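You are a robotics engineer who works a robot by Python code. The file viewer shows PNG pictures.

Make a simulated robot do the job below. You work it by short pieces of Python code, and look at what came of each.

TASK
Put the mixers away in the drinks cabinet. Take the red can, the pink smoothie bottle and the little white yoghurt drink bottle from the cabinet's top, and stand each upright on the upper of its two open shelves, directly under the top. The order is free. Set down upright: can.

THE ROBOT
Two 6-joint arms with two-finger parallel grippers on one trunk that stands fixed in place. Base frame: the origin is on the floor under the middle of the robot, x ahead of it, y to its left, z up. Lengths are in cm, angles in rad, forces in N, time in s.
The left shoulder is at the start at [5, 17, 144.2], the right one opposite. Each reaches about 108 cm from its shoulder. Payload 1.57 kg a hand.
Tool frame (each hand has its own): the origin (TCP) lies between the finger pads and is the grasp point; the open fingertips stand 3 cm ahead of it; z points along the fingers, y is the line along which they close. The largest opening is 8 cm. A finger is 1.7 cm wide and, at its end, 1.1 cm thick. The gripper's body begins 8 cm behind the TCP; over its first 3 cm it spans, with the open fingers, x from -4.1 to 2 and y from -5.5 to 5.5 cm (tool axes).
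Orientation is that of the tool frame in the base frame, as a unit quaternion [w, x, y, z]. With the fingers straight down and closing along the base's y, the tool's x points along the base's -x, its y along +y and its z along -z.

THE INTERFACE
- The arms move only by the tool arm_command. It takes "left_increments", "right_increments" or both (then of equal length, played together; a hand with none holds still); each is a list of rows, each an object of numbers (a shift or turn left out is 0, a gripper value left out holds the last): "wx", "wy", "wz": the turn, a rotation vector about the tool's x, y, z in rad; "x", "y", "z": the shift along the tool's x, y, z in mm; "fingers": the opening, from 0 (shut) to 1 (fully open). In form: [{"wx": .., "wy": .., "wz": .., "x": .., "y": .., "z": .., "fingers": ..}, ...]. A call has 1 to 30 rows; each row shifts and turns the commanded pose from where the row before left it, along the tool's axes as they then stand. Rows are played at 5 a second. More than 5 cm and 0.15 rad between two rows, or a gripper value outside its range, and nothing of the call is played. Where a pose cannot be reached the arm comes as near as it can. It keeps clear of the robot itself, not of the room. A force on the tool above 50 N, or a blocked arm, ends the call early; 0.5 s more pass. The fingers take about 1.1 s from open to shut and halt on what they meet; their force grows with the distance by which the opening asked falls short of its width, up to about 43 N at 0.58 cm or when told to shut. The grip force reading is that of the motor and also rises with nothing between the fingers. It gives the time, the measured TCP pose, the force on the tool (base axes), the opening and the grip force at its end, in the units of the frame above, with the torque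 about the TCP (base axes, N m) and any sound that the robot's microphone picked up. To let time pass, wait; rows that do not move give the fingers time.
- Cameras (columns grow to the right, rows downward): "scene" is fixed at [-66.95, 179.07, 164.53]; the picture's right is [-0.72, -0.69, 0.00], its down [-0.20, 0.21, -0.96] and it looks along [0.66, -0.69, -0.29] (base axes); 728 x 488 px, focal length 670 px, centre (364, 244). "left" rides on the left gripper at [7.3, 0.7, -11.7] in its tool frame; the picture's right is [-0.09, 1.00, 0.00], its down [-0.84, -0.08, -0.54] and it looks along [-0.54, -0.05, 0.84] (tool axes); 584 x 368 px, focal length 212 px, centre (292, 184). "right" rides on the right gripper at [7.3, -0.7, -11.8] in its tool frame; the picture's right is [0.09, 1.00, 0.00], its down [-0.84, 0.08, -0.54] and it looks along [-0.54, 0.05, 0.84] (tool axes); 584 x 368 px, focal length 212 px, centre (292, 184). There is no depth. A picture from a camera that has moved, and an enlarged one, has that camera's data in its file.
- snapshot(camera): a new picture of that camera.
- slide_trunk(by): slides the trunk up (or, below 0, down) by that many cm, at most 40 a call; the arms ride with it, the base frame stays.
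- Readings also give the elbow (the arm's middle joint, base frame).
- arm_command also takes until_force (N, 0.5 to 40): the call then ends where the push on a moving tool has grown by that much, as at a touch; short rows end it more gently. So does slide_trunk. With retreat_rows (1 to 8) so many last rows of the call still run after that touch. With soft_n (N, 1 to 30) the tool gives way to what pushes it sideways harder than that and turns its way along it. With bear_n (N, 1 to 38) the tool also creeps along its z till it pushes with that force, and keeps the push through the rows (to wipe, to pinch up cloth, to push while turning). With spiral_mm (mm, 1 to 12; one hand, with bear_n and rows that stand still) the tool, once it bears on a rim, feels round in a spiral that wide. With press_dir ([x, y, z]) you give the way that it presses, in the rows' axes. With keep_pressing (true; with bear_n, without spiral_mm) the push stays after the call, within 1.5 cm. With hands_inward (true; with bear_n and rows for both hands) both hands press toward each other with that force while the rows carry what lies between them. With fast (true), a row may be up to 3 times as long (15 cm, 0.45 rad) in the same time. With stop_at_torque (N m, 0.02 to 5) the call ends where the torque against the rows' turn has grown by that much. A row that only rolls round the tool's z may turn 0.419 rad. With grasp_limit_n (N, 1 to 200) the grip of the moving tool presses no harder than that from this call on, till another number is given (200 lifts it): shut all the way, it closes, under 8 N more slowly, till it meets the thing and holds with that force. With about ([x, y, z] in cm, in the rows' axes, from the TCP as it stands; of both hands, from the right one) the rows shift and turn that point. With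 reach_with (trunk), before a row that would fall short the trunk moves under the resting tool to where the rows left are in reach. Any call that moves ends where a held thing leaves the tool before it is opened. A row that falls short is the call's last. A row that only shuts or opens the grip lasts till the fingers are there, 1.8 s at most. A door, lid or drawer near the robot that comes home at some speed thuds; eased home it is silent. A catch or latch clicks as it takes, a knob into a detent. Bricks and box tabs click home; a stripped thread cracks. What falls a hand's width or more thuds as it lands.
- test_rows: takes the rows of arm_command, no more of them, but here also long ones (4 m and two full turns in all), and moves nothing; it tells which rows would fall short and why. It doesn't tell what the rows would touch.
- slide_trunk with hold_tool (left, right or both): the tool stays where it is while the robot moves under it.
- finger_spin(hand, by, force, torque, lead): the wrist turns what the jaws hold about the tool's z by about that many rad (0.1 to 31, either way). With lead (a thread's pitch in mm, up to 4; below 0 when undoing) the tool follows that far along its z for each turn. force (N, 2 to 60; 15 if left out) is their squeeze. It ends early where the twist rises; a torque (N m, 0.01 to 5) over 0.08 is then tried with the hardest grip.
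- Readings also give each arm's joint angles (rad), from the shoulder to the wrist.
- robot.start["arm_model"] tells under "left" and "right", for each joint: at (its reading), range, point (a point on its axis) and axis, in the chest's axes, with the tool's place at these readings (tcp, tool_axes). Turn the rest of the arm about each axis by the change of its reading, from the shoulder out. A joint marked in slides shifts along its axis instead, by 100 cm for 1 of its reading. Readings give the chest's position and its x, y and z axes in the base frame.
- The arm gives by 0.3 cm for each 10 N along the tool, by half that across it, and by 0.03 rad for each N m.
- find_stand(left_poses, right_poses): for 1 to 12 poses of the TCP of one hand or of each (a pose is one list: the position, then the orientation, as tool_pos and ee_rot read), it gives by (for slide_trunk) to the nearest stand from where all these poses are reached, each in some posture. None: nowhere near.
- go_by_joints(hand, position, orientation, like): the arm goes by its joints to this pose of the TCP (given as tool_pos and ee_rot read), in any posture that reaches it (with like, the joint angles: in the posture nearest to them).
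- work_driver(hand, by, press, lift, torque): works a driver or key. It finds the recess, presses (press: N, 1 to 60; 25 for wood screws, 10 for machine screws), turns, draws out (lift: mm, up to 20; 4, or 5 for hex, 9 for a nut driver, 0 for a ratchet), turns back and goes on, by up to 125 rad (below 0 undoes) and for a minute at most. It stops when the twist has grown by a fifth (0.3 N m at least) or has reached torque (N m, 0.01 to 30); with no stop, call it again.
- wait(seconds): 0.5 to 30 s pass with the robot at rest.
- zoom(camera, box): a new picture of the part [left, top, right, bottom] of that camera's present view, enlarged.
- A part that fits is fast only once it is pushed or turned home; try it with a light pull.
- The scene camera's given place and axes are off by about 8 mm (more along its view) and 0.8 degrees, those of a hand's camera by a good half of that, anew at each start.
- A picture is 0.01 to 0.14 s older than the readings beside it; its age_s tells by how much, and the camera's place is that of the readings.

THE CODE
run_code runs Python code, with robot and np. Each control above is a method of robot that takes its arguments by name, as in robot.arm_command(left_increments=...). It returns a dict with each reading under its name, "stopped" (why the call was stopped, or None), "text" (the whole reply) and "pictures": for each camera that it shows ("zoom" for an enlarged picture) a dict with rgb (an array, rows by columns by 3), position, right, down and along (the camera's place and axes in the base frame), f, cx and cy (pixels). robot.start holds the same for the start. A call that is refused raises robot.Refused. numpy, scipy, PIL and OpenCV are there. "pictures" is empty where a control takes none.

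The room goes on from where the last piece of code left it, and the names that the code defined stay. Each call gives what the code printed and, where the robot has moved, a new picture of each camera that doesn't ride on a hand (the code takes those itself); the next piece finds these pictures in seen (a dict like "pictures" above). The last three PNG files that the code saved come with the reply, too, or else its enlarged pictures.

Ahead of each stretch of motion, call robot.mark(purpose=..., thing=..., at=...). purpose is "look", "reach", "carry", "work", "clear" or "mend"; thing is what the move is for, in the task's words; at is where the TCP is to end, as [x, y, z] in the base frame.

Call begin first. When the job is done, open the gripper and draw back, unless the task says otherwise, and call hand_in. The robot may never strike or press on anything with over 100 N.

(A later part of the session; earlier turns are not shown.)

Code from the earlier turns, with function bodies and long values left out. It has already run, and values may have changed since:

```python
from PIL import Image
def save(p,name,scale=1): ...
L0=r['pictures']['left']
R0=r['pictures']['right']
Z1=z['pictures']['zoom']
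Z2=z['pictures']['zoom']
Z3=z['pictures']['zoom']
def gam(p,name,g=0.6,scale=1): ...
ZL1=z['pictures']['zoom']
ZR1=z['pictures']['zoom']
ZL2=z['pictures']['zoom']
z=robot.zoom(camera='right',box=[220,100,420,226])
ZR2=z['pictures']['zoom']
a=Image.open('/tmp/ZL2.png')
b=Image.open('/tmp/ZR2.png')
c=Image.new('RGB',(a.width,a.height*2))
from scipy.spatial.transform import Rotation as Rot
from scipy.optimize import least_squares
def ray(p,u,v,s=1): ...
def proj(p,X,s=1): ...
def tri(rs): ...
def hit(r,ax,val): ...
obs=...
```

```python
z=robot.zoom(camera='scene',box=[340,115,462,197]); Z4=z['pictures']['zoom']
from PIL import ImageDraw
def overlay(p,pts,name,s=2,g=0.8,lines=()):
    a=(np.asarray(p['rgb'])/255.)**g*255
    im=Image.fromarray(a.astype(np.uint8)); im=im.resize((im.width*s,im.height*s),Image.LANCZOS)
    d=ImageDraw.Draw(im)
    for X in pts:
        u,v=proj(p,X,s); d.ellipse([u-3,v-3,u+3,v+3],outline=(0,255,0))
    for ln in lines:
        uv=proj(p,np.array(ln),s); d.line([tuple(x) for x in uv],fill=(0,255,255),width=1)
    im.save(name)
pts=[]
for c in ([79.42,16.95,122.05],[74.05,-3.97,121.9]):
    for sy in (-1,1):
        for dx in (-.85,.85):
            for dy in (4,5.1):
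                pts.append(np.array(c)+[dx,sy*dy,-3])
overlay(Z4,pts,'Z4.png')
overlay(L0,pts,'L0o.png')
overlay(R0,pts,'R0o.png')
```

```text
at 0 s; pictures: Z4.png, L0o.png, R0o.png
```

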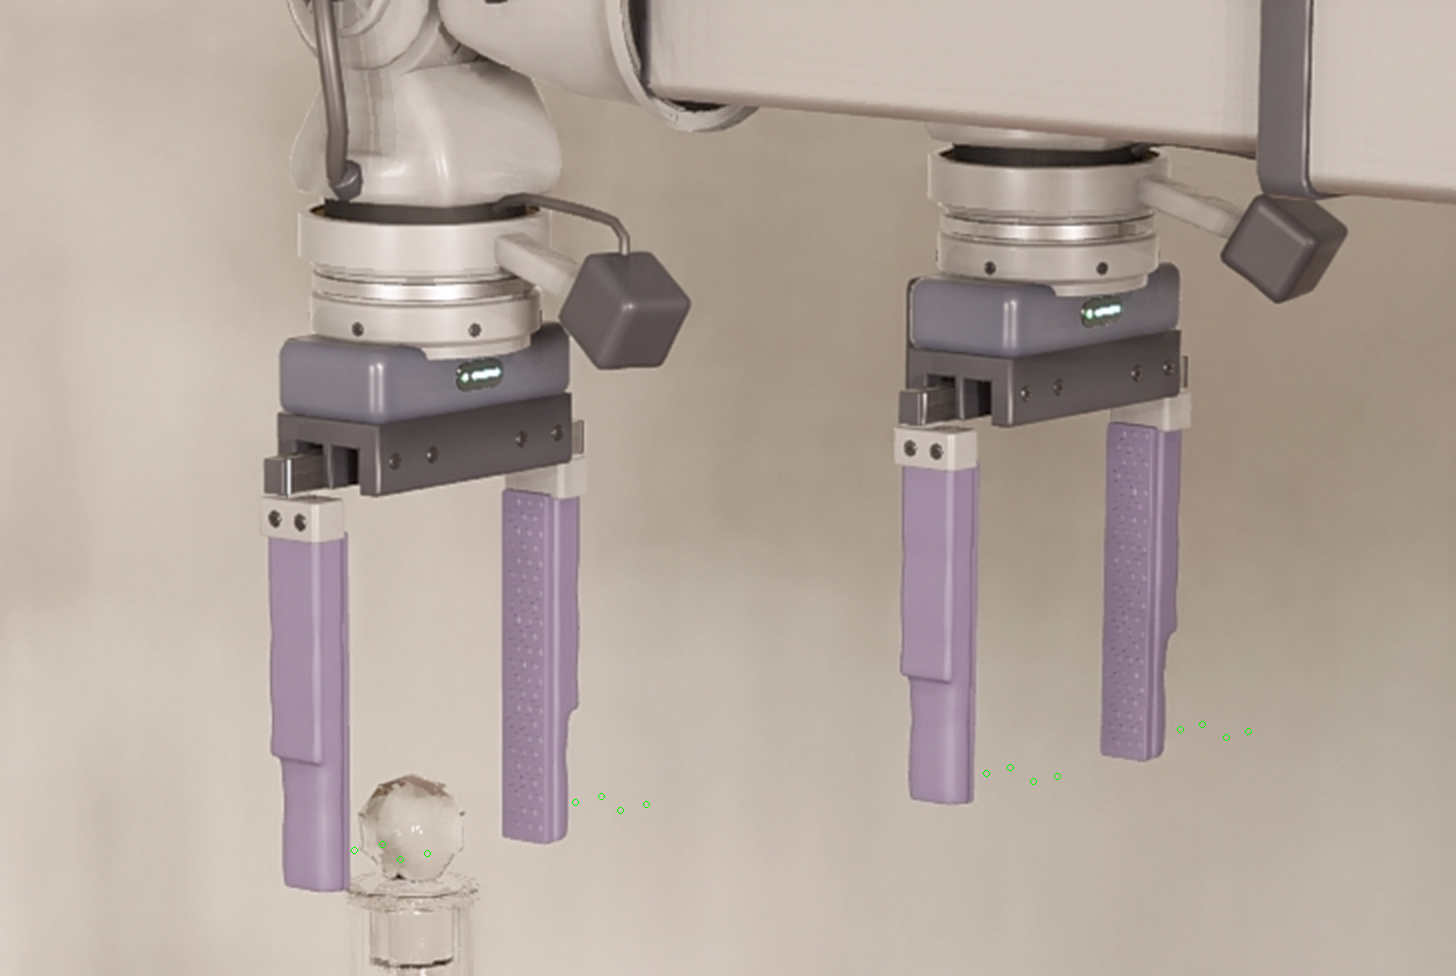

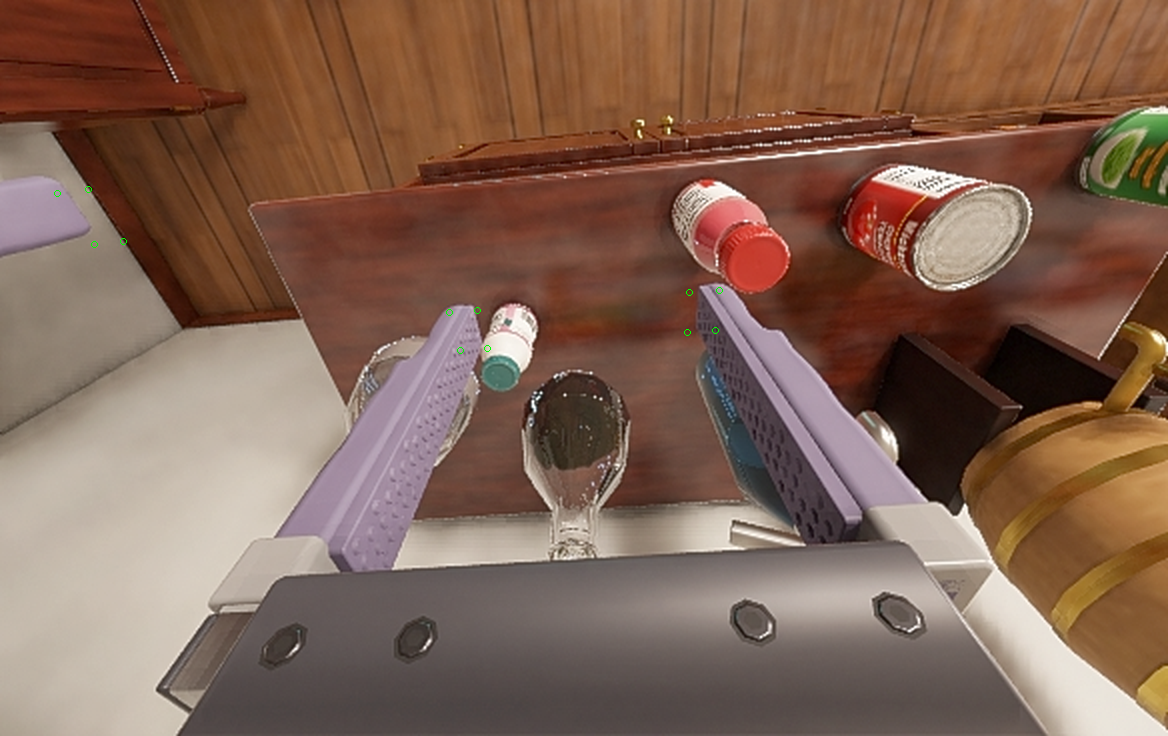

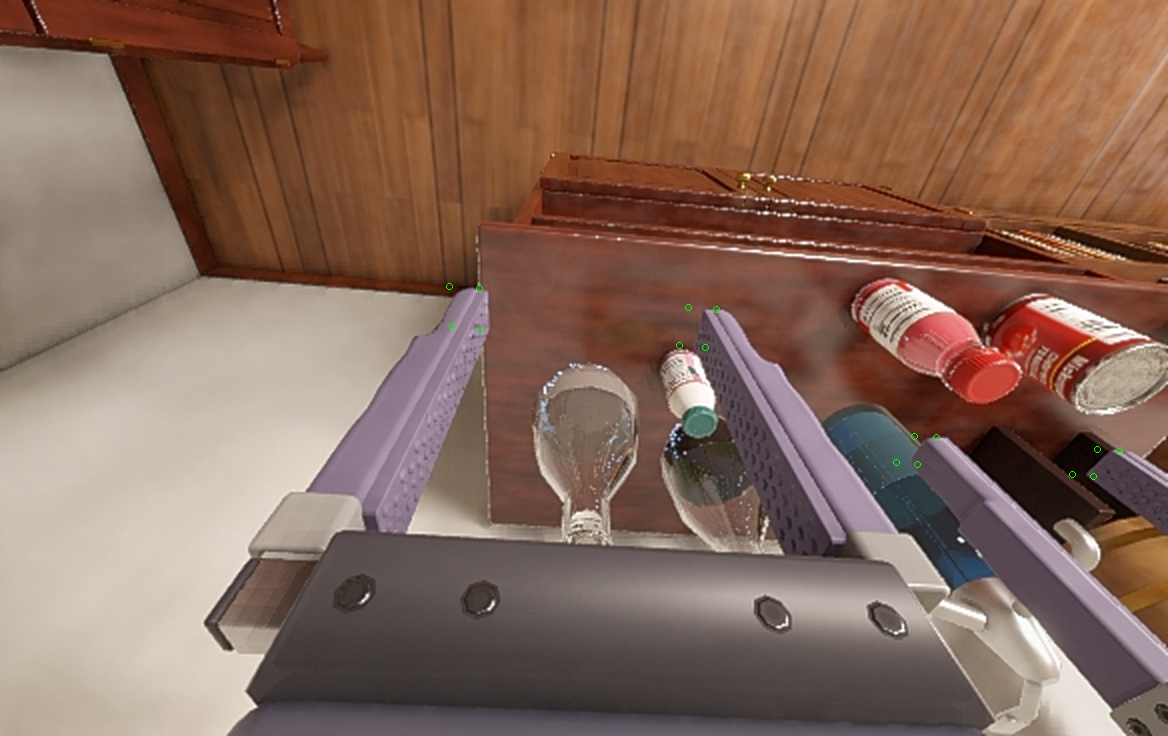

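```python
def corr(p,c):
    q=dict(p); B=np.array([p['right'],p['down'],p['along']],float).T
    B2=B@Rot.from_rotvec(c[3:6]).as_matrix()
    q['position']=np.array(p['position'],float)+B@c[:3]
    q['right'],q['down'],q['along']=B2.T
    return q
TL=np.array([79.42,16.95,122.05]);TR=np.array([74.05,-3.97,121.9])
known=[ # cam, pic, u, v, base, sx, sy
('S',Z4,503,835,TL,1,-1),('S',Z4,548,842,TL,-1,-1),('S',Z4,1101,753,TR,1,-1),('S',Z4,1145,760,TR,-1,-1),
('S',Z4,349,887,TL,-1,1),('S',Z4,974,798,TR,-1,1),
('L',ZL2,737,425,TL,-1,-1),('L',ZL2,765,530,TL,1,-1),('L',ZL1,157,517,TL,-1,1),('L',ZL1,150,628,TL,1,1),
('R',ZR2,137,266,TR,-1,-1),('R',ZR2,142,380,TR,1,-1),('R',ZR2,772,321,TR,-1,1),('R',ZR2,744,427,TR,1,1),
('R',R0,1114,450,TL,-1,1),('R',R0,1087,472,TL,1,1),
]
obs2={k:v for k,v in obs.items()}
obs2['cornerL']=[('S',Z1,752,450)]
obs2['cornerBL']=[('S',Z1,297,257)]
obs2['standA']=obs['standA']
obs2['standB']=obs['standB']+[('S',Z1,697,304)]
names=list(obs2)
X0={k:tri([ray(p,u,v,2) for c,p,u,v in o])[0] if len(o)>1 else hit(ray(o[0][1],o[0][2],o[0][3],2),2,91.5) for k,o in obs2.items()}
def unpack(x):
    C={'S':x[0:6],'L':x[6:12],'R':x[12:18]}
    g=x[18:21]
    P={k:x[21+3*i:24+3*i] for i,k in enumerate(names)}
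    return C,g,P
def res(x):
    C,g,P=unpack(x);r=[]
    r+=list(C['S'][:3]/[.5,.5,1.0])+list(C['S'][3:]/0.009)
    for k in 'LR': r+=list(C[k][:3]/.3)+list(C[k][3:]/0.005)
    r+=list((g-[.85,4,3])/[.1,.1,.1])
    for c,p,u,v,T,sx,sy in known:
        X=T+[sx*g[0],sy*g[1],-g[2]]
        sig=3.0
        r+=list((proj(corr(p,C[c]),X,2)-[u,v])/sig)
    for k in names:
        for c,p,u,v in obs2[k]:
            sig=2.5 if k in('pink','can','yog') else (1.5 if p in() or p is L0 or p is R0 else 4)
            if k=='standB' and c=='S': sig=15
            r+=list((proj(corr(p,C[c]),P[k],2)-[u,v])/sig)
    r+=[(P['cornerL'][2]-P['cornerR'][2])/.15,(P['cornerBL'][2]-P['cornerR'][2])/.15,(P['knobL'][2]-P['knobR'][2])/.1]
    r+=[(P['standA'][2]-P['cornerR'][2])/.4,(P['standB'][2]-P['cornerR'][2])/.4]
    a=P['cornerL']-P['cornerR'];b=P['cornerBL']-P['cornerL']
    r+=[a@b/np.linalg.norm(a)/np.linalg.norm(b)/.01]
    return np.array(r)
x0=np.r_[np.zeros(18),.85,4,3,np.concatenate([X0[k] for k in names])]
sol=least_squares(res,x0)
C,g,P=unpack(sol.x)
cov=np.linalg.inv(sol.jac.T@sol.jac);sd=np.sqrt(np.diag(cov))
for k in C: print(k,C[k][:3],np.degrees(C[k][3:]))
print(g,sol.cost)
for i,k in enumerate(names): print(k,P[k],sd[21+3*i:24+3*i])
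print(sol.fun)
```

```text
S [ 0.    0.17 -1.  ] [0.28 0.47 0.76]
L [-0.13  0.25  0.58] [0.27 0.18 0.05]
R [-0.45 -0.1   0.05] [-0.2  -0.06  0.19]
[0.81 4.12 2.95] 28.271609216079703
pink [ 82.42  27.71 107.26] [0.07 0.08 0.13]
can [ 83.58  44.33 102.93] [0.1  0.13 0.15]
yog [ 92.33   8.37 102.6 ] [0.11 0.07 0.15]
cornerR [ 78.36 -14.18  91.77] [0.14 0.17 0.23]
knobR [77.75 27.53 43.46] [0.28 0.25 0.39]
knobL [77.69 32.68 43.46] [0.28 0.26 0.39]
shelfR [ 81.83 -10.86  72.81] [0.23 0.23 0.33]
standA [97.75 50.72 91.91] [0.3  0.41 0.37]
standB [97.74 62.44 92.03] [0.27 0.44 0.33]
floorcorner [ 125.03 -119.83    6.72] [0.99 1.7  1.42]
cornerL [78.85 73.67 91.76] [0.62 0.45 0.26]
cornerBL [124.3   73.36  91.78] [1.1  0.63 0.28]
[ 0.01  0.33 -1.    0.54  0.91  1.48 -0.42  0.84  1.93  0.95  0.63  0.16 -1.49 -0.34  0.18 -0.71 -0.22  0.68 -0.41  1.23 -0.53 -0.07 -0.6  -0.79
 -0.47  0.66  0.16  0.5   0.05 -0.2  -0.06 -0.08  1.39 -0.14 -0.12 -0.07  2.21 -0.09 -0.05  0.16 -1.38  0.44  0.37  0.15 -0.34 -0.28 -0.54 -0.37
 -0.34 -0.38  0.12  0.28  0.8   0.82 -1.28 -0.99  0.56 -0.36 -1.32 -1.64  1.22  1.8  -0.2   0.24  1.63  0.07 -0.43 -0.28  0.01 -0.53 -0.53  0.21
 -0.52  0.18  0.94  1.2  -0.55  0.62 -0.53 -1.12 -0.21 -0.84 -0.2   0.   -0.09 -0.04 -0.12 -0.24 -0.32  0.33  0.54  0.77  0.13  0.28  0.03 -0.27
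 -0.14  0.94 -0.17 -0.9  -0.02  0.72  0.19  0.43  0.05 -0.65 -0.61 -0.83 -0.07  0.02 -0.16 -0.05  0.11 -0.1   0.06 -0.07  0.34  0.63 -0.13]
at 0 s; pictures: none, as the robot has not moved
```

```python
def cp(p,c): return corr(p,C[c])
def circ(x,y,z,r,n=48):
    t=np.linspace(0,2*np.pi,n+1);return np.c_[x+r*np.cos(t),y+r*np.sin(t),np.full(n+1,z)]
# can rim from the left camera
for nm,p,c,uvs,z in [('can',ZL1,'L',[(1037,320),(950,249),(725,445),(820,527),(790,322),(960,465)],102.93),
                   ('canR',ZR1,'R',[(853,530),(925,583),(1120,345),(960,397),(1080,540)],102.93)]:
    Q=np.array([hit(ray(cp(p,c),u,v,2),2,z) for u,v in uvs])
    s=least_squares(lambda a:np.hypot(Q[:,0]-a[0],Q[:,1]-a[1])-a[2],[83,44,3.7]);print(nm,s.x,s.fun)
# widths from scene
def width(p,u1,u2,v,X):
    d=(np.array(X)-p['position'])@p['along'];return (u2-u1)/2/p['f']*d
Z2c=cp(Z2,'S')
print('can',width(Z2c,108,275,200,P['can']),'pink',width(Z2c,408,526,200,P['pink']),'cap',width(Z2c,424,508,60,P['pink']),'yog',width(Z2c,547,638,105,P['yog']),width(Z2c,552,632,150,P['yog']))
zt=91.95
lines=[circ(83.58,44.33,102.93,3.72),circ(83.58,44.33,zt,3.72),circ(82.42,27.71,107.26,1.8),circ(82.42,27.71,zt,2.6),circ(82.42,27.71,100,2.75),circ(92.33,8.37,102.6,1.5),circ(92.33,8.37,zt,2.1),
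 [[78.3,-14.2,zt],[78.6,73.7,zt]],[[78.3,-14.2,zt-1.8],[78.6,73.7,zt-1.8]],[[81.8,-10.9,72.8],[82.1,70.4,72.8]],[[81.8,-10.9,72.8],[110,-10.9,72.8]]]
overlay(Z2c,[],'o1.png',g=.6,lines=lines);overlay(cp(Z1,'S'),[],'o2.png',g=.6,lines=lines);overlay(cp(R0,'R'),[],'o3.png',g=.7,lines=lines,s=3)
```

```text
can [83.75 44.36  3.76] [ 0.02 -0.03  0.02 -0.03  0.01  0.01]
canR [83.69 44.42  3.85] [-0.02 -0.03 -0.06  0.07  0.04]
can 7.556380996573351 pink 5.5821525442919695 cap 3.973735709495979 yog 4.720752281995831 4.150111896260071
at 0 s; pictures: o1.png, o2.png, o3.png
```

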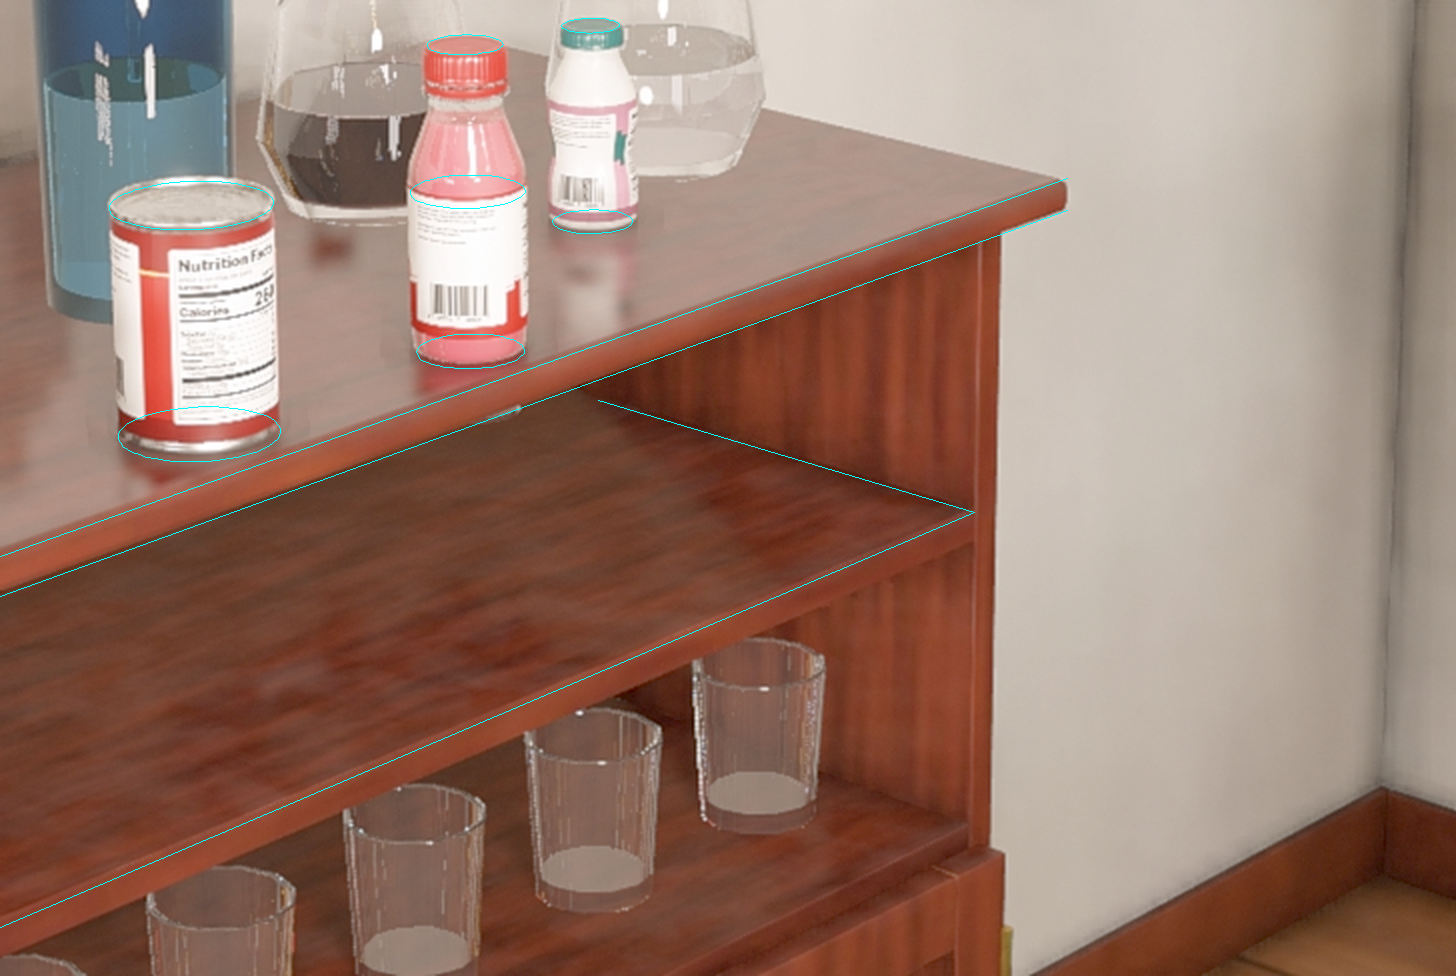

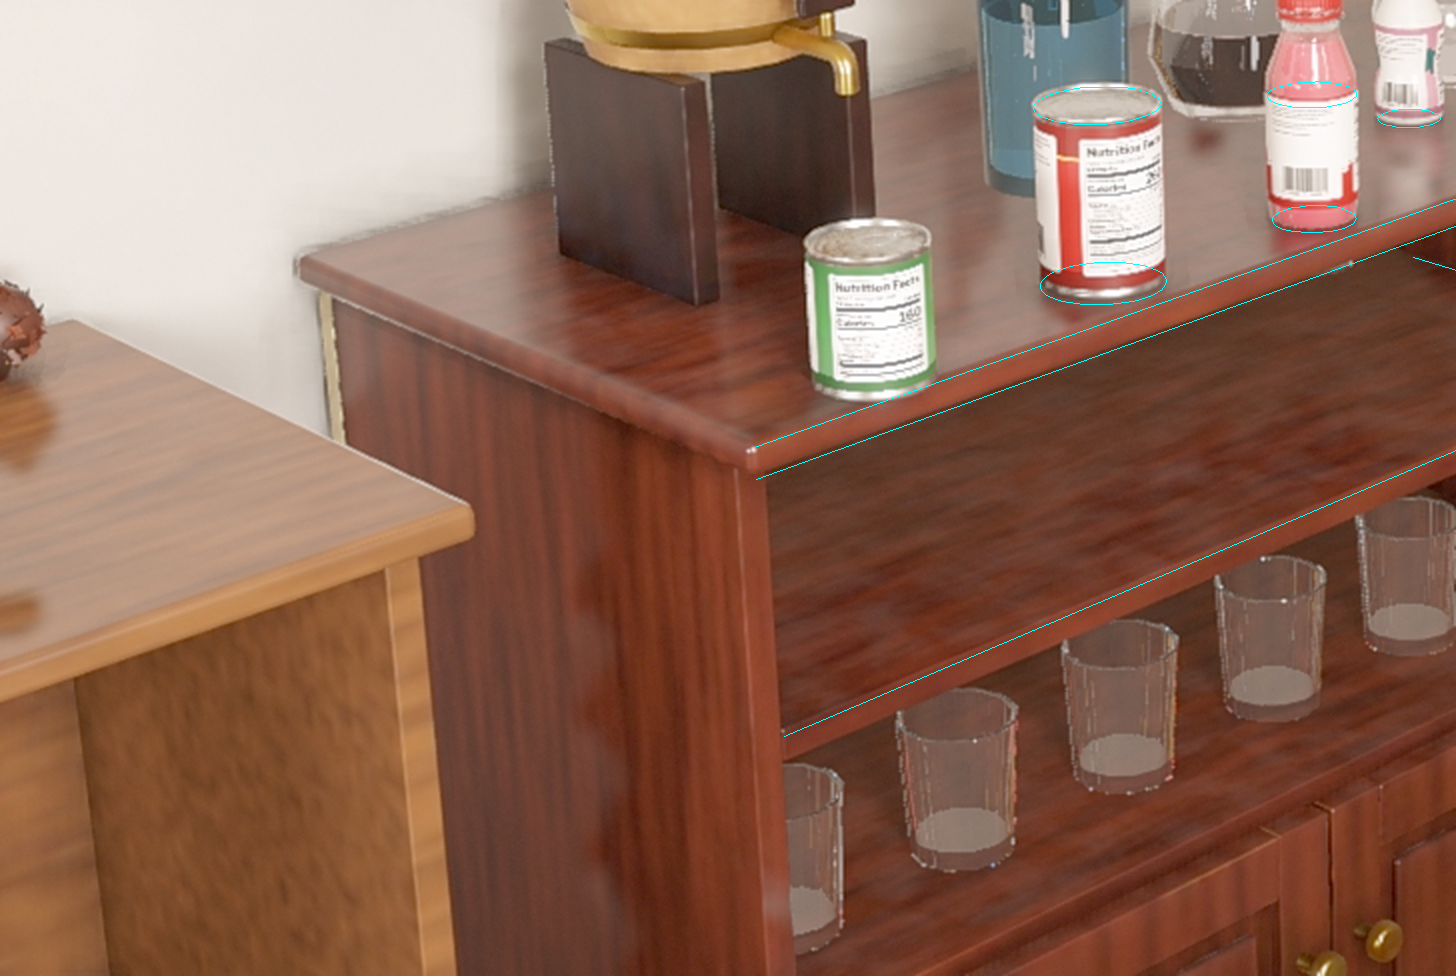

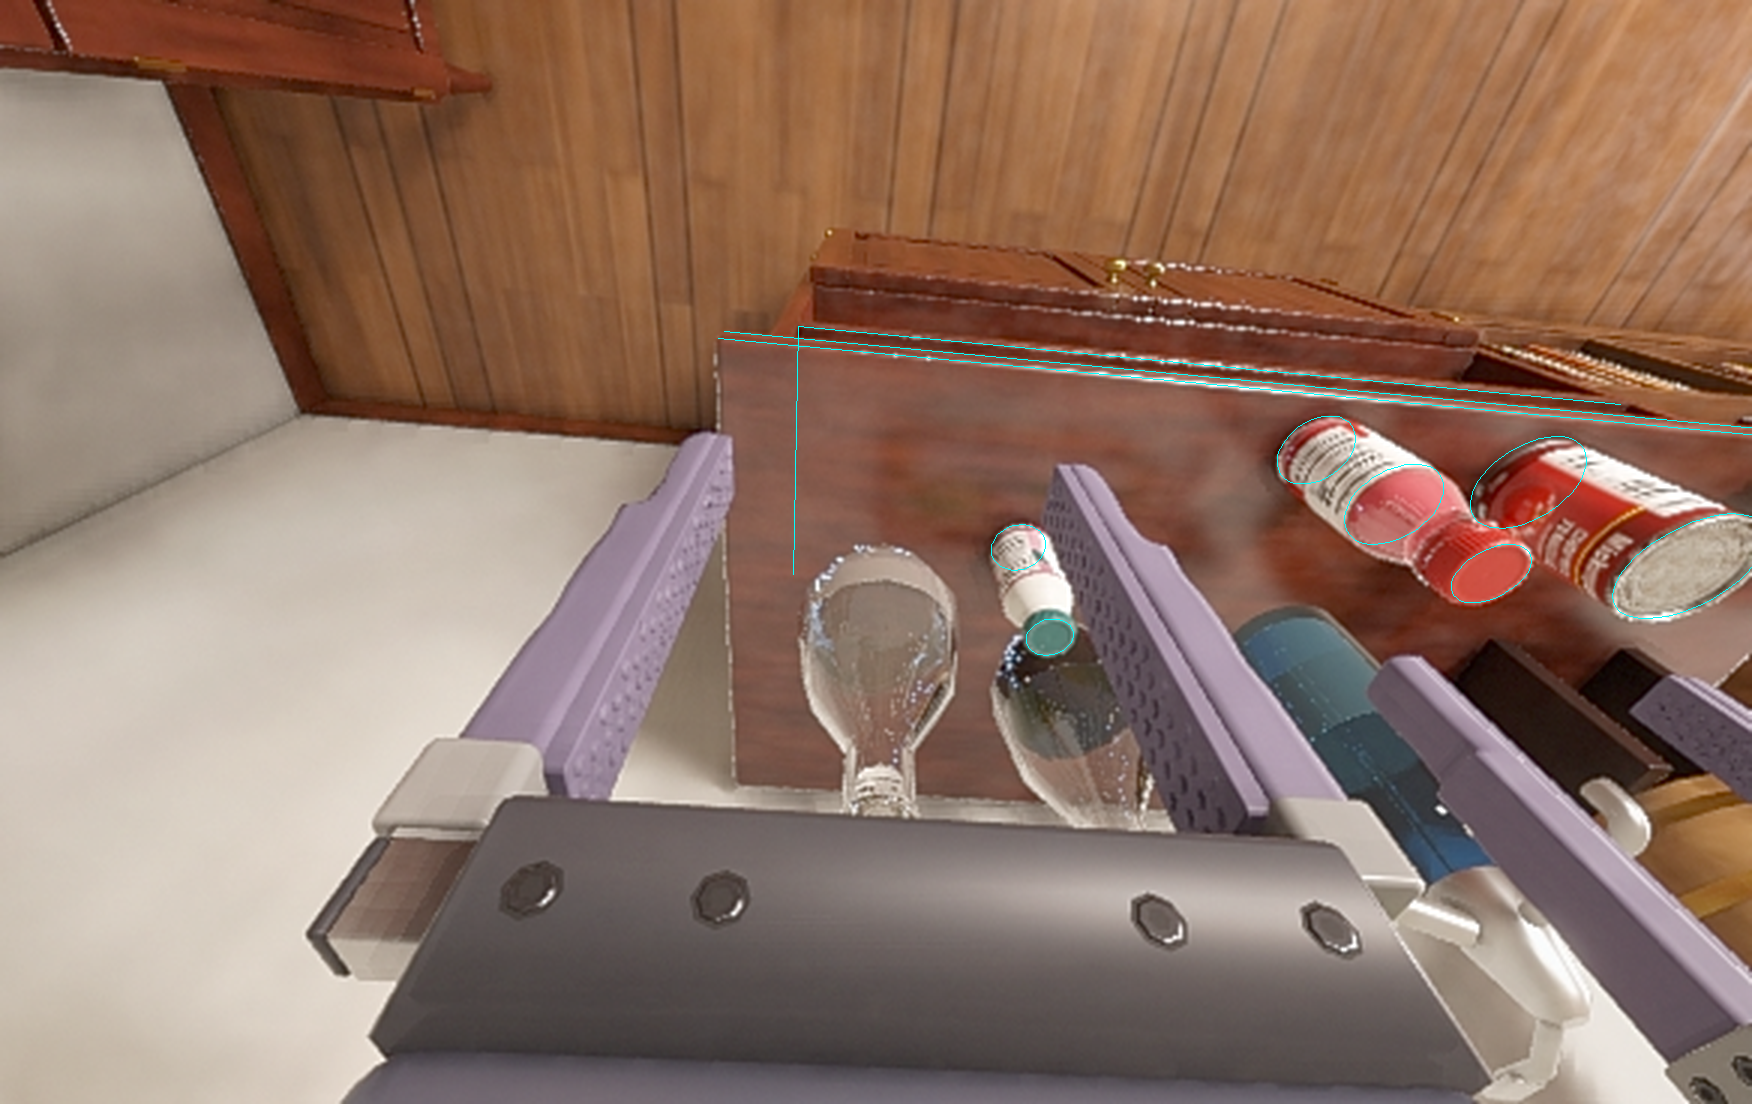

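```python
for dz in (20,50,100,200):
    t=robot.test_rows(left_increments=[{'z':dz}]); print(dz,t['text'][:600])
t=robot.test_rows(left_increments=[{'z':100}],right_increments=[{'z':100}]); print(t['text'][:600])
z=robot.zoom(camera='scene',box=[330,80,470,190]); Z5=z['pictures']['zoom']
Z5c=cp(Z5,'S')
lines=[circ(79.42,16.95,122.05+15.5,3.4),circ(79.42,16.95,122.05+11.5,3.3),[[79.42,16.95,119],[79.42,16.95,150]],circ(79.42,16.95,144.1,4)]
overlay(Z5c,[cp(L0,'L')['position'],cp(R0,'R')['position']],'o1.png',lines=lines)
Lc=cp(L0,'L');Rc=cp(R0,'R')
print('dark decanter front',hit(ray(Lc,577,370,2),2,93),'clear',hit(ray(Rc,585,363,2),2,93),'siphon',hit(ray(Rc,865,404,2),2,92.2))
print('green',hit(ray(cp(Z1,'S'),868,240,2),2,100.5))
print('shelf thing',hit(ray(Z2c,497,420,2),2,72.9))
```

```text
20 left hand would fall short: row 1 (row 1: the arm can't take that pose from this posture; short by 2.0 cm and 0.0 rad; no clear posture reaches the last pose from here; with reach_with the robot looks for a place from which the rows are in reach)
50 left hand would fall short: row 1 (row 1: the arm can't take that pose from this posture; short by 4.9 cm and 0.0 rad; the last pose is in reach with the trunk moved by -5.0 cm; with reach_with the robot looks for a place from which the rows are in reach)
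100 left hand would fall short: row 1 (row 1: the arm can't take that pose from this posture; short by 9.9 cm and 0.0 rad; the last pose is in reach with the trunk moved by -10.0 cm; with reach_with the robot looks for a place from which the rows are in reach)
200 left hand would fall short: row 1 (row 1: the arm can't take that pose from this posture; short by 19.9 cm and 0.0 rad; the last pose is in reach with the trunk moved by -20.0 cm; with reach_with the robot looks for a place from which the rows are in reach)
left hand would fall short: row 1 (row 1: the arm can't take that pose from this posture; short by 9.9 cm and 0.0 rad; the last pose is in reach with the trunk moved by -10.0 cm; with reach_with the robot looks for a place from which the rows are in reach)
right hand would fall short: row 1 (row 1: the arm can't take that pose from this posture; short by 9.9 cm and 0.0 rad; the last pose is in reach with the trunk moved by -10.0 cm; with reach_with the robot looks for a place from which the rows are in reach)
dark decanter front [98.51 14.4  93.  ] clear [92.33 -2.67 93.  ] siphon [95.72 32.36 92.2 ]
green [ 80.44  64.03 100.5 ]
shelf thing [111.87  -4.23  72.9 ]
at 0 s; pictures: scene, o1.png
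```

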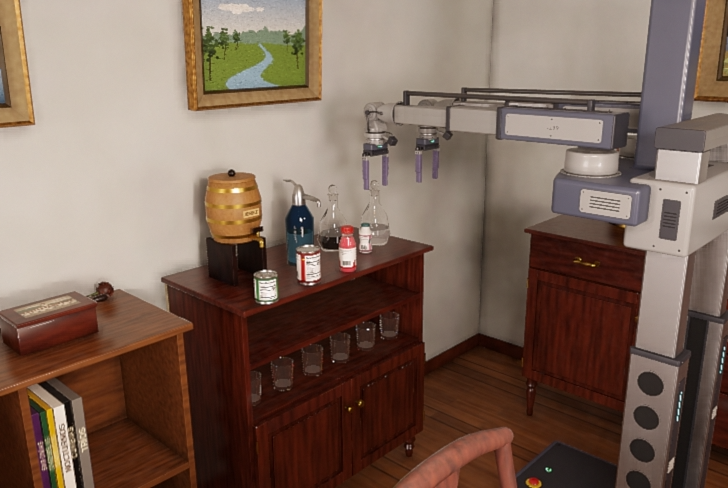

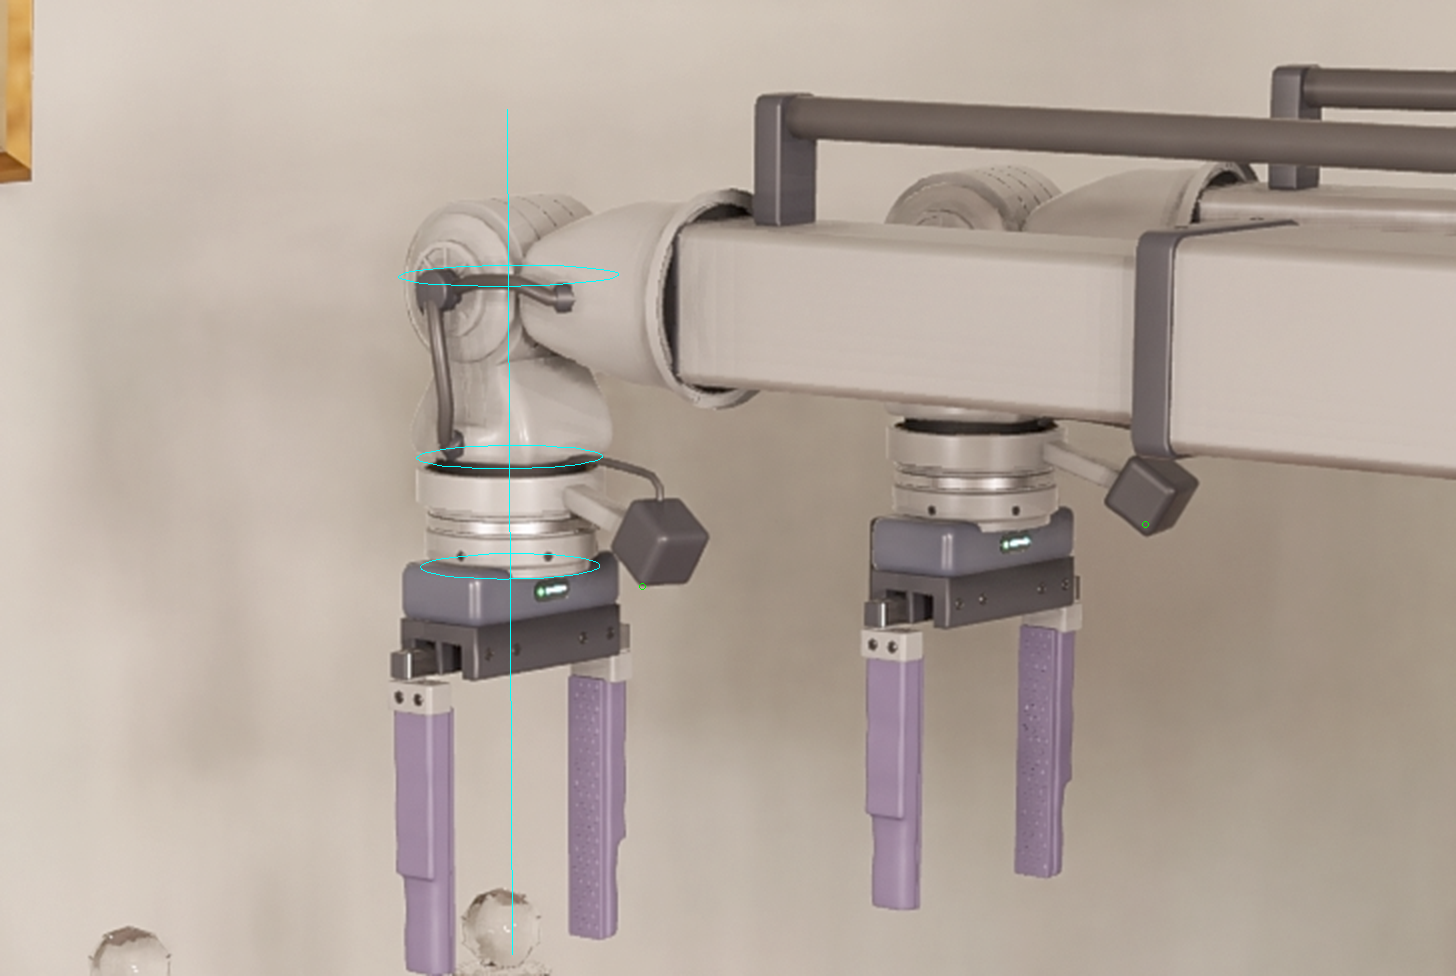

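```python
SH={'left':np.array([5.07,16.95]),'right':np.array([5.07,-17.05])}
LT=22.0
last=dict(robot.start)
def upd(r):
    global last
    last={**last,**{k:v for k,v in r.items() if k!='pictures'}}
    return r
def pose(h):
    q=last[h+'_ee_rot'];return np.array(last[h+'_tool_pos'],float),Rot.from_quat([q[1],q[2],q[3],q[0]])
def Rof(psi,th):
    z=np.array([np.cos(th)*np.cos(psi),np.cos(th)*np.sin(psi),-np.sin(th)]);y=np.array([-np.sin(psi),np.cos(psi),0])
    return Rot.from_matrix(np.c_[np.cross(y,z),y,z])
def polar(h,xy):
    d=np.array(xy[:2])-SH[h];return np.arctan2(d[1],d[0]),np.hypot(*d)
def ease(n): 
    t=np.arange(1,n+1)/n;return t*t*(3-2*t)
def torows(p,R,path,fing=None):
    rows=[]
    for i,(p2,R2) in enumerate(path):
        d=R.inv().apply(p2-p)*10;w=(R.inv()*R2).as_rotvec()
        row=dict(x=float(d[0]),y=float(d[1]),z=float(d[2]),wx=float(w[0]),wy=float(w[1]),wz=float(w[2]))
        if fing is not None: row['fingers']=float(fing[i] if np.ndim(fing) else fing)
        rows.append(row);p,R=p2,R2
    return rows
def swing(h,psi1,r1,th1,n):
    # wrist stays at its height; r1 is the TCP's distance from the shoulder axis
    p,R=pose(h);M=R.as_matrix();W=p-LT*M[:,2]
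    psi0,rho0=polar(h,W);zz=M[:,2]
    th0=np.arctan2(-zz[2],zz[0]*np.cos(psi0)+zz[1]*np.sin(psi0))
    off=(Rof(psi0,th0).inv()*R).as_rotvec()
    rho1=r1-LT*np.cos(th1);path=[]
    for s in ease(n):
        psi=psi0+s*(psi1-psi0);rho=rho0+s*(rho1-rho0);th=th0+s*(th1-th0)
        R2=Rof(psi,th)*Rot.from_rotvec(off*(1-s))
        W2=np.r_[SH[h]+rho*np.array([np.cos(psi),np.sin(psi)]),W[2]]
        path.append((W2+LT*R2.as_matrix()[:,2],R2))
    return path
def show(r):
    print('t',r.get('time_s'),'stopped',r.get('stopped'))
    for h in('left','right'):
        print(h,r.get(h+'_tool_pos'),r.get(h+'_ee_rot'),'F',r.get(h+'_ft_force'),'T',r.get(h+'_ft_torque'),'w',r.get(h+'_gripper_width'),r.get(h+'_gripper_force'),r.get(h+'_joint angles'))
    print('chest',r.get('chest position'),{k:v for k,v in r.items() if 'sound' in k})
TH=np.radians(24)
CAN=np.array([83.7,44.38]);YOG=np.array([92.33,8.37]);PINK=np.array([82.42,27.71]);ZT=92.2
pc,rc=polar('left',CAN);py,ry=polar('right',YOG)
pl=swing('left',pc,rc-11,TH,14);pr=swing('right',py,ry-11,TH,14)
rl=torows(*pose('left'),pl);rr=torows(*pose('right'),pr)
print(pl[-1][0],pr[-1][0])
for rows in (rl,rr):
    print(max(np.linalg.norm([r['x'],r['y'],r['z']]) for r in rows),max(np.linalg.norm([r['wx'],r['wy'],r['wz']]) for r in rows))
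t=robot.test_rows(left_increments=rl,right_increments=rr);print(t['text'])
if 'short' not in t['text'] or 'no row' in t['text']:
    robot.mark(purpose='reach',thing='red can and yoghurt drink bottle',at=[83.7,44.4,97.8])
    r=upd(robot.arm_command(left_increments=rl,right_increments=rr));show(r)
```

```text
[ 73.31  40.76 135.1 ] [ 81.77   5.29 134.95]
31.43291409700189 0.12787596900523684
20.99405878115979 0.12602613024554737
every row is in reach
t 4.0 stopped None
left [73.2, 40.79, 135.02] [0.536, -0.142, 0.827, 0.091] F [0.2, 1.0, 0.2] T [0.01, -0.03, 0.01] w 8.02 0.0 [0.335, 0.0, 0.045, 0.075, -0.003, -0.422, 0.005]
right [81.53, 5.26, 135.1] [0.539, -0.117, 0.83, 0.079] F [-0.6, -0.1, 0.2] T [-0.01, -0.03, 0.03] w 8.0 0.0 [-0.283, 0.0, 0.086, 0.11, 0.005, -0.421, 0.0]
chest [0.11, 0.08, 144.17] {}
at 4 s; pictures: scene
```

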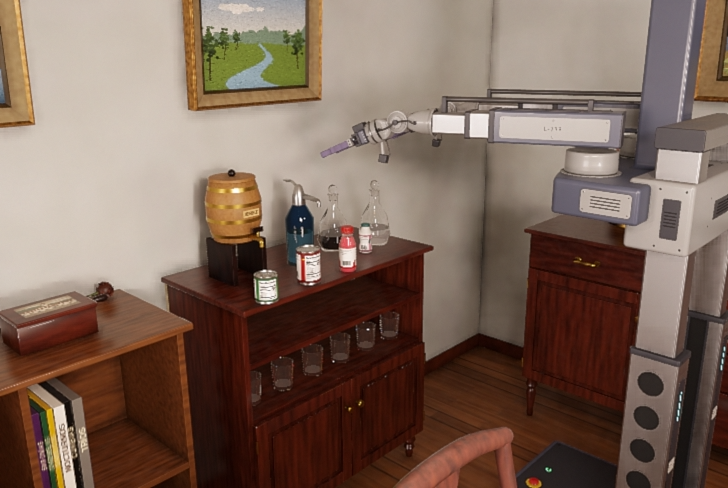

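```python
z=robot.zoom(camera='scene',box=[315,95,450,185]); Z6=z['pictures']['zoom'];Z6c=cp(Z6,'S')
p,R=pose('left');u=np.array([np.cos(pc),np.sin(pc),0])
lines=[[p+[0,0,dz]-25*u,p+[0,0,dz]+3*u] for dz in (-4,-3,0,6,8,10,12)]+[[p-b*u+[0,0,-5],p-b*u+[0,0,13]] for b in (0,5,10,15,20)]
overlay(Z6c,[p,p+R.apply([7.3,.7,-11.7])],'o1.png',lines=lines)
```

```text
at 4 s; pictures: o1.png
```

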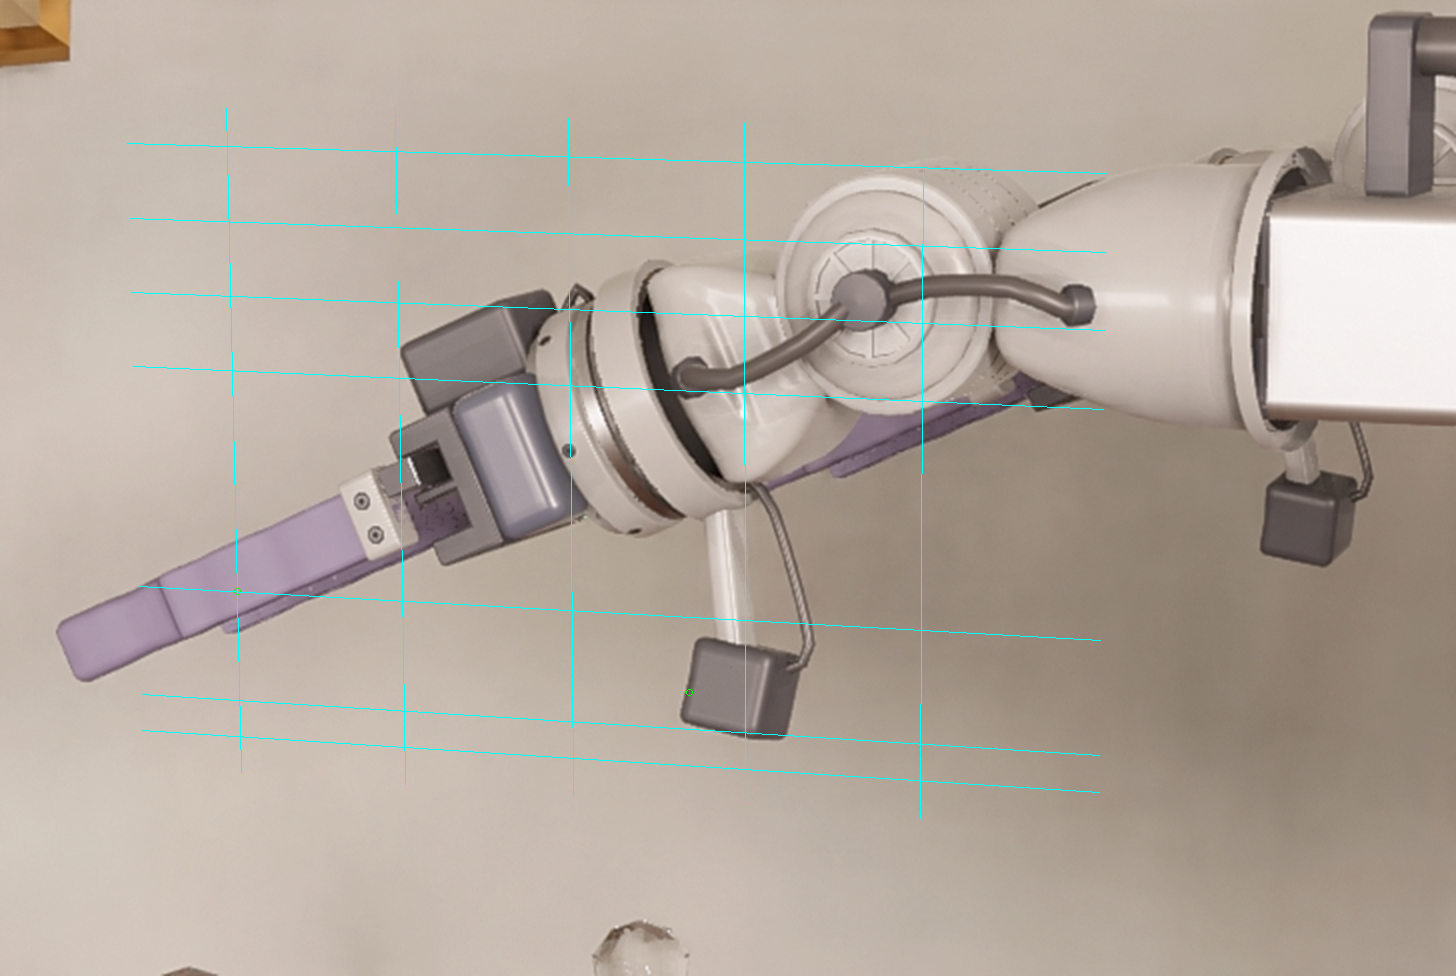

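```python
robot.mark(purpose='reach',thing='red can and yoghurt drink bottle',at=[83.7,44.4,97.7])
r=upd(robot.slide_trunk(by=-37.35));show(r)
L1=robot.snapshot(camera='left')['pictures']['left'];R1=robot.snapshot(camera='right')['pictures']['right']
def cyl(c,z0,z1,r): return [circ(c[0],c[1],z0,r),circ(c[0],c[1],z1,r)]
lines=cyl(CAN,ZT,102.93,3.76)+cyl(YOG,ZT,98.5,2.3)+cyl(PINK,ZT,100,2.75)+[[[78.3,y,ZT] for y in range(-14,74,4)]]
overlay(cp(L1,'L'),[],'o1.png',lines=lines[:2]+lines[4:6]);overlay(cp(R1,'R'),[],'o2.png',lines=lines[2:4])
```

```text
t 8.9 stopped None
left [73.21, 40.72, 97.74] [0.536, -0.142, 0.827, 0.091] F [0.9, 0.9, -0.1] T [-0.02, -0.02, -0.02] w 8.02 0.0 [0.335, 0.0, 0.045, 0.075, -0.003, -0.422, 0.005]
right [81.51, 5.37, 97.77] [0.538, -0.119, 0.831, 0.077] F [1.0, 0.0, -0.2] T [-0.01, 0.05, -0.03] w 8.0 0.1 [-0.283, 0.0, 0.086, 0.11, 0.0, -0.421, 0.0]
chest [-0.02, 0.12, 106.82] {}
at 9 s; pictures: scene, o1.png, o2.png
```

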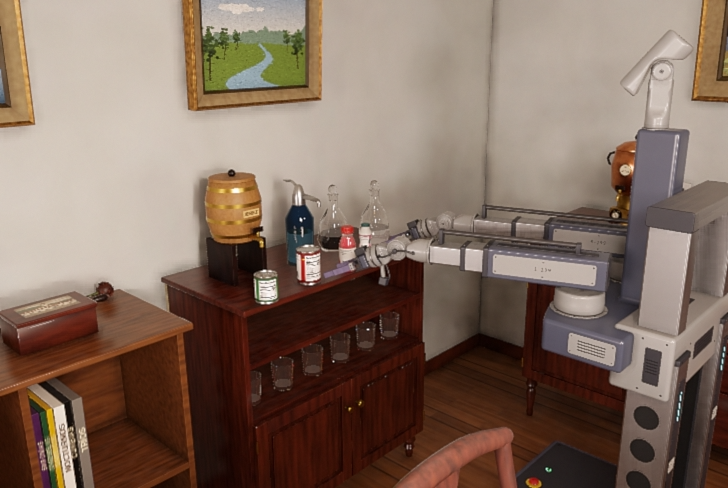

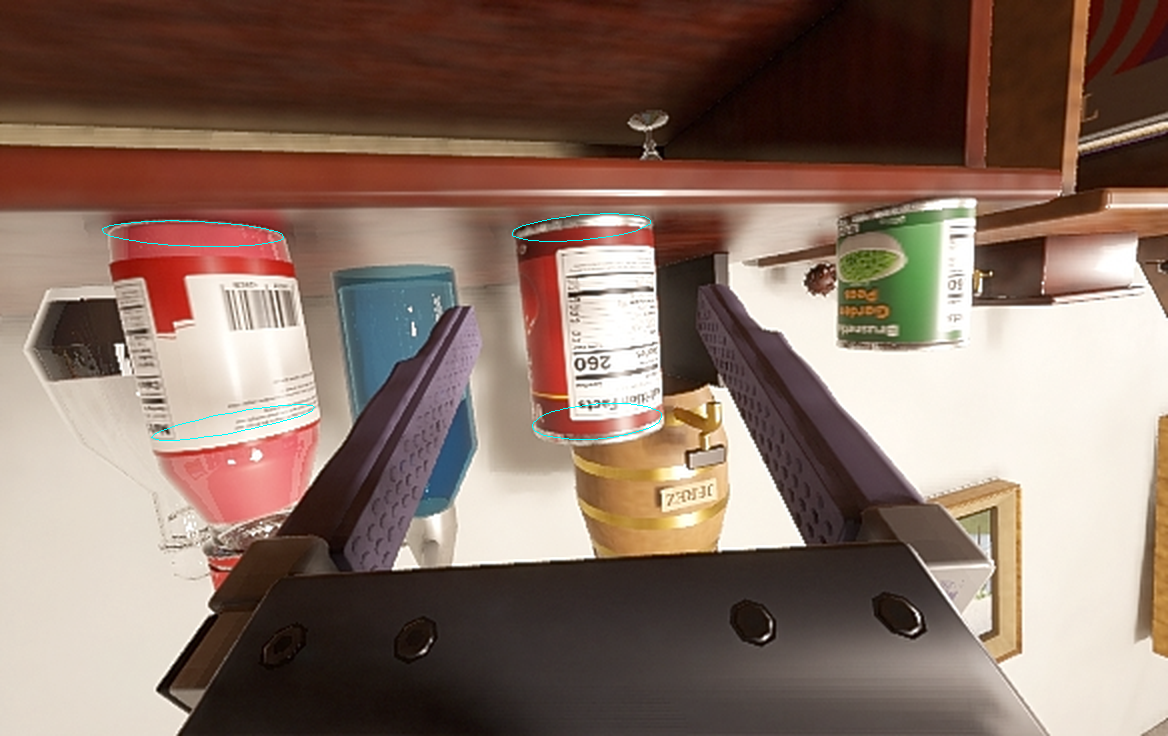

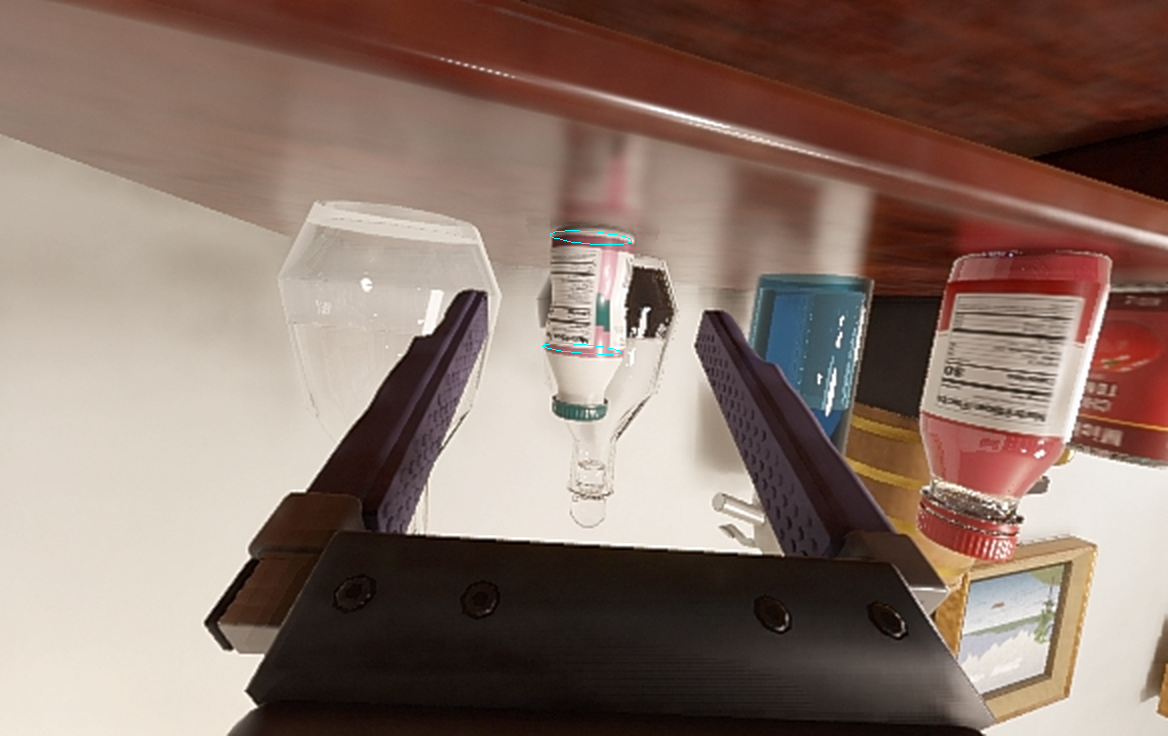

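```python
ZL3=robot.zoom(camera='left',box=[205,95,405,221])['pictures']['zoom']
ZR3=robot.zoom(camera='right',box=[130,90,370,241])['pictures']['zoom']
R1c=cp(R1,'R')
# clear decanter: widest ring from two views
def tang(p,uv,s=2):
    o,d=ray(p,*uv,s);return o,d
X=tri([ray(R1c,388,278,2),ray(Rc,586,425,2)]);print('clear',X)
rs=[ray(R1c,279,276,2),ray(R1c,497,282,2),ray(Rc,533,425,2),ray(Rc,639,425,2),ray(Z2c,765,85,2),ray(Z2c,545,85,2)]
def f(a): 
    out=[]
    for o,d in rs[:2]+rs[4:]:
        dd=d[:2]/np.linalg.norm(d[:2]);v=a[:2]-o[:2];out.append(abs(dd[0]*v[1]-dd[1]*v[0])-a[2])
    return out
s=least_squares(f,[97,-3,5.5]);print(s.x,s.fun)
rs=[ray(R1c,679,298,2),ray(R1c,538,298,2),0,0,ray(Z2c,257,130,2),ray(Z2c,257,130,2)]
s2=least_squares(f,[103,13,5.5]);print('dark',s2.x,s2.fun)
overlay(cp(ZL3,'L'),[],'o1.png',lines=lines[:2]);overlay(cp(ZR3,'R'),[],'o2.png',lines=lines[2:4]+[circ(*s.x[:2],96.5,s.x[2])])
overlay(Rc,[],'o3.png',lines=[circ(*s.x[:2],96.5,s.x[2]),circ(*s2.x[:2],96.5,s2.x[2])])
```

```text
clear (array([99.34, -2.38, 95.36]), [0.47, 0.47])
[97.35 -2.09  5.95] [-0.06 -0.04  0.06  0.03]
dark [103.15  14.     5.95] [0. 0. 0. 0.]
at 9 s; pictures: o1.png, o2.png, o3.png
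```

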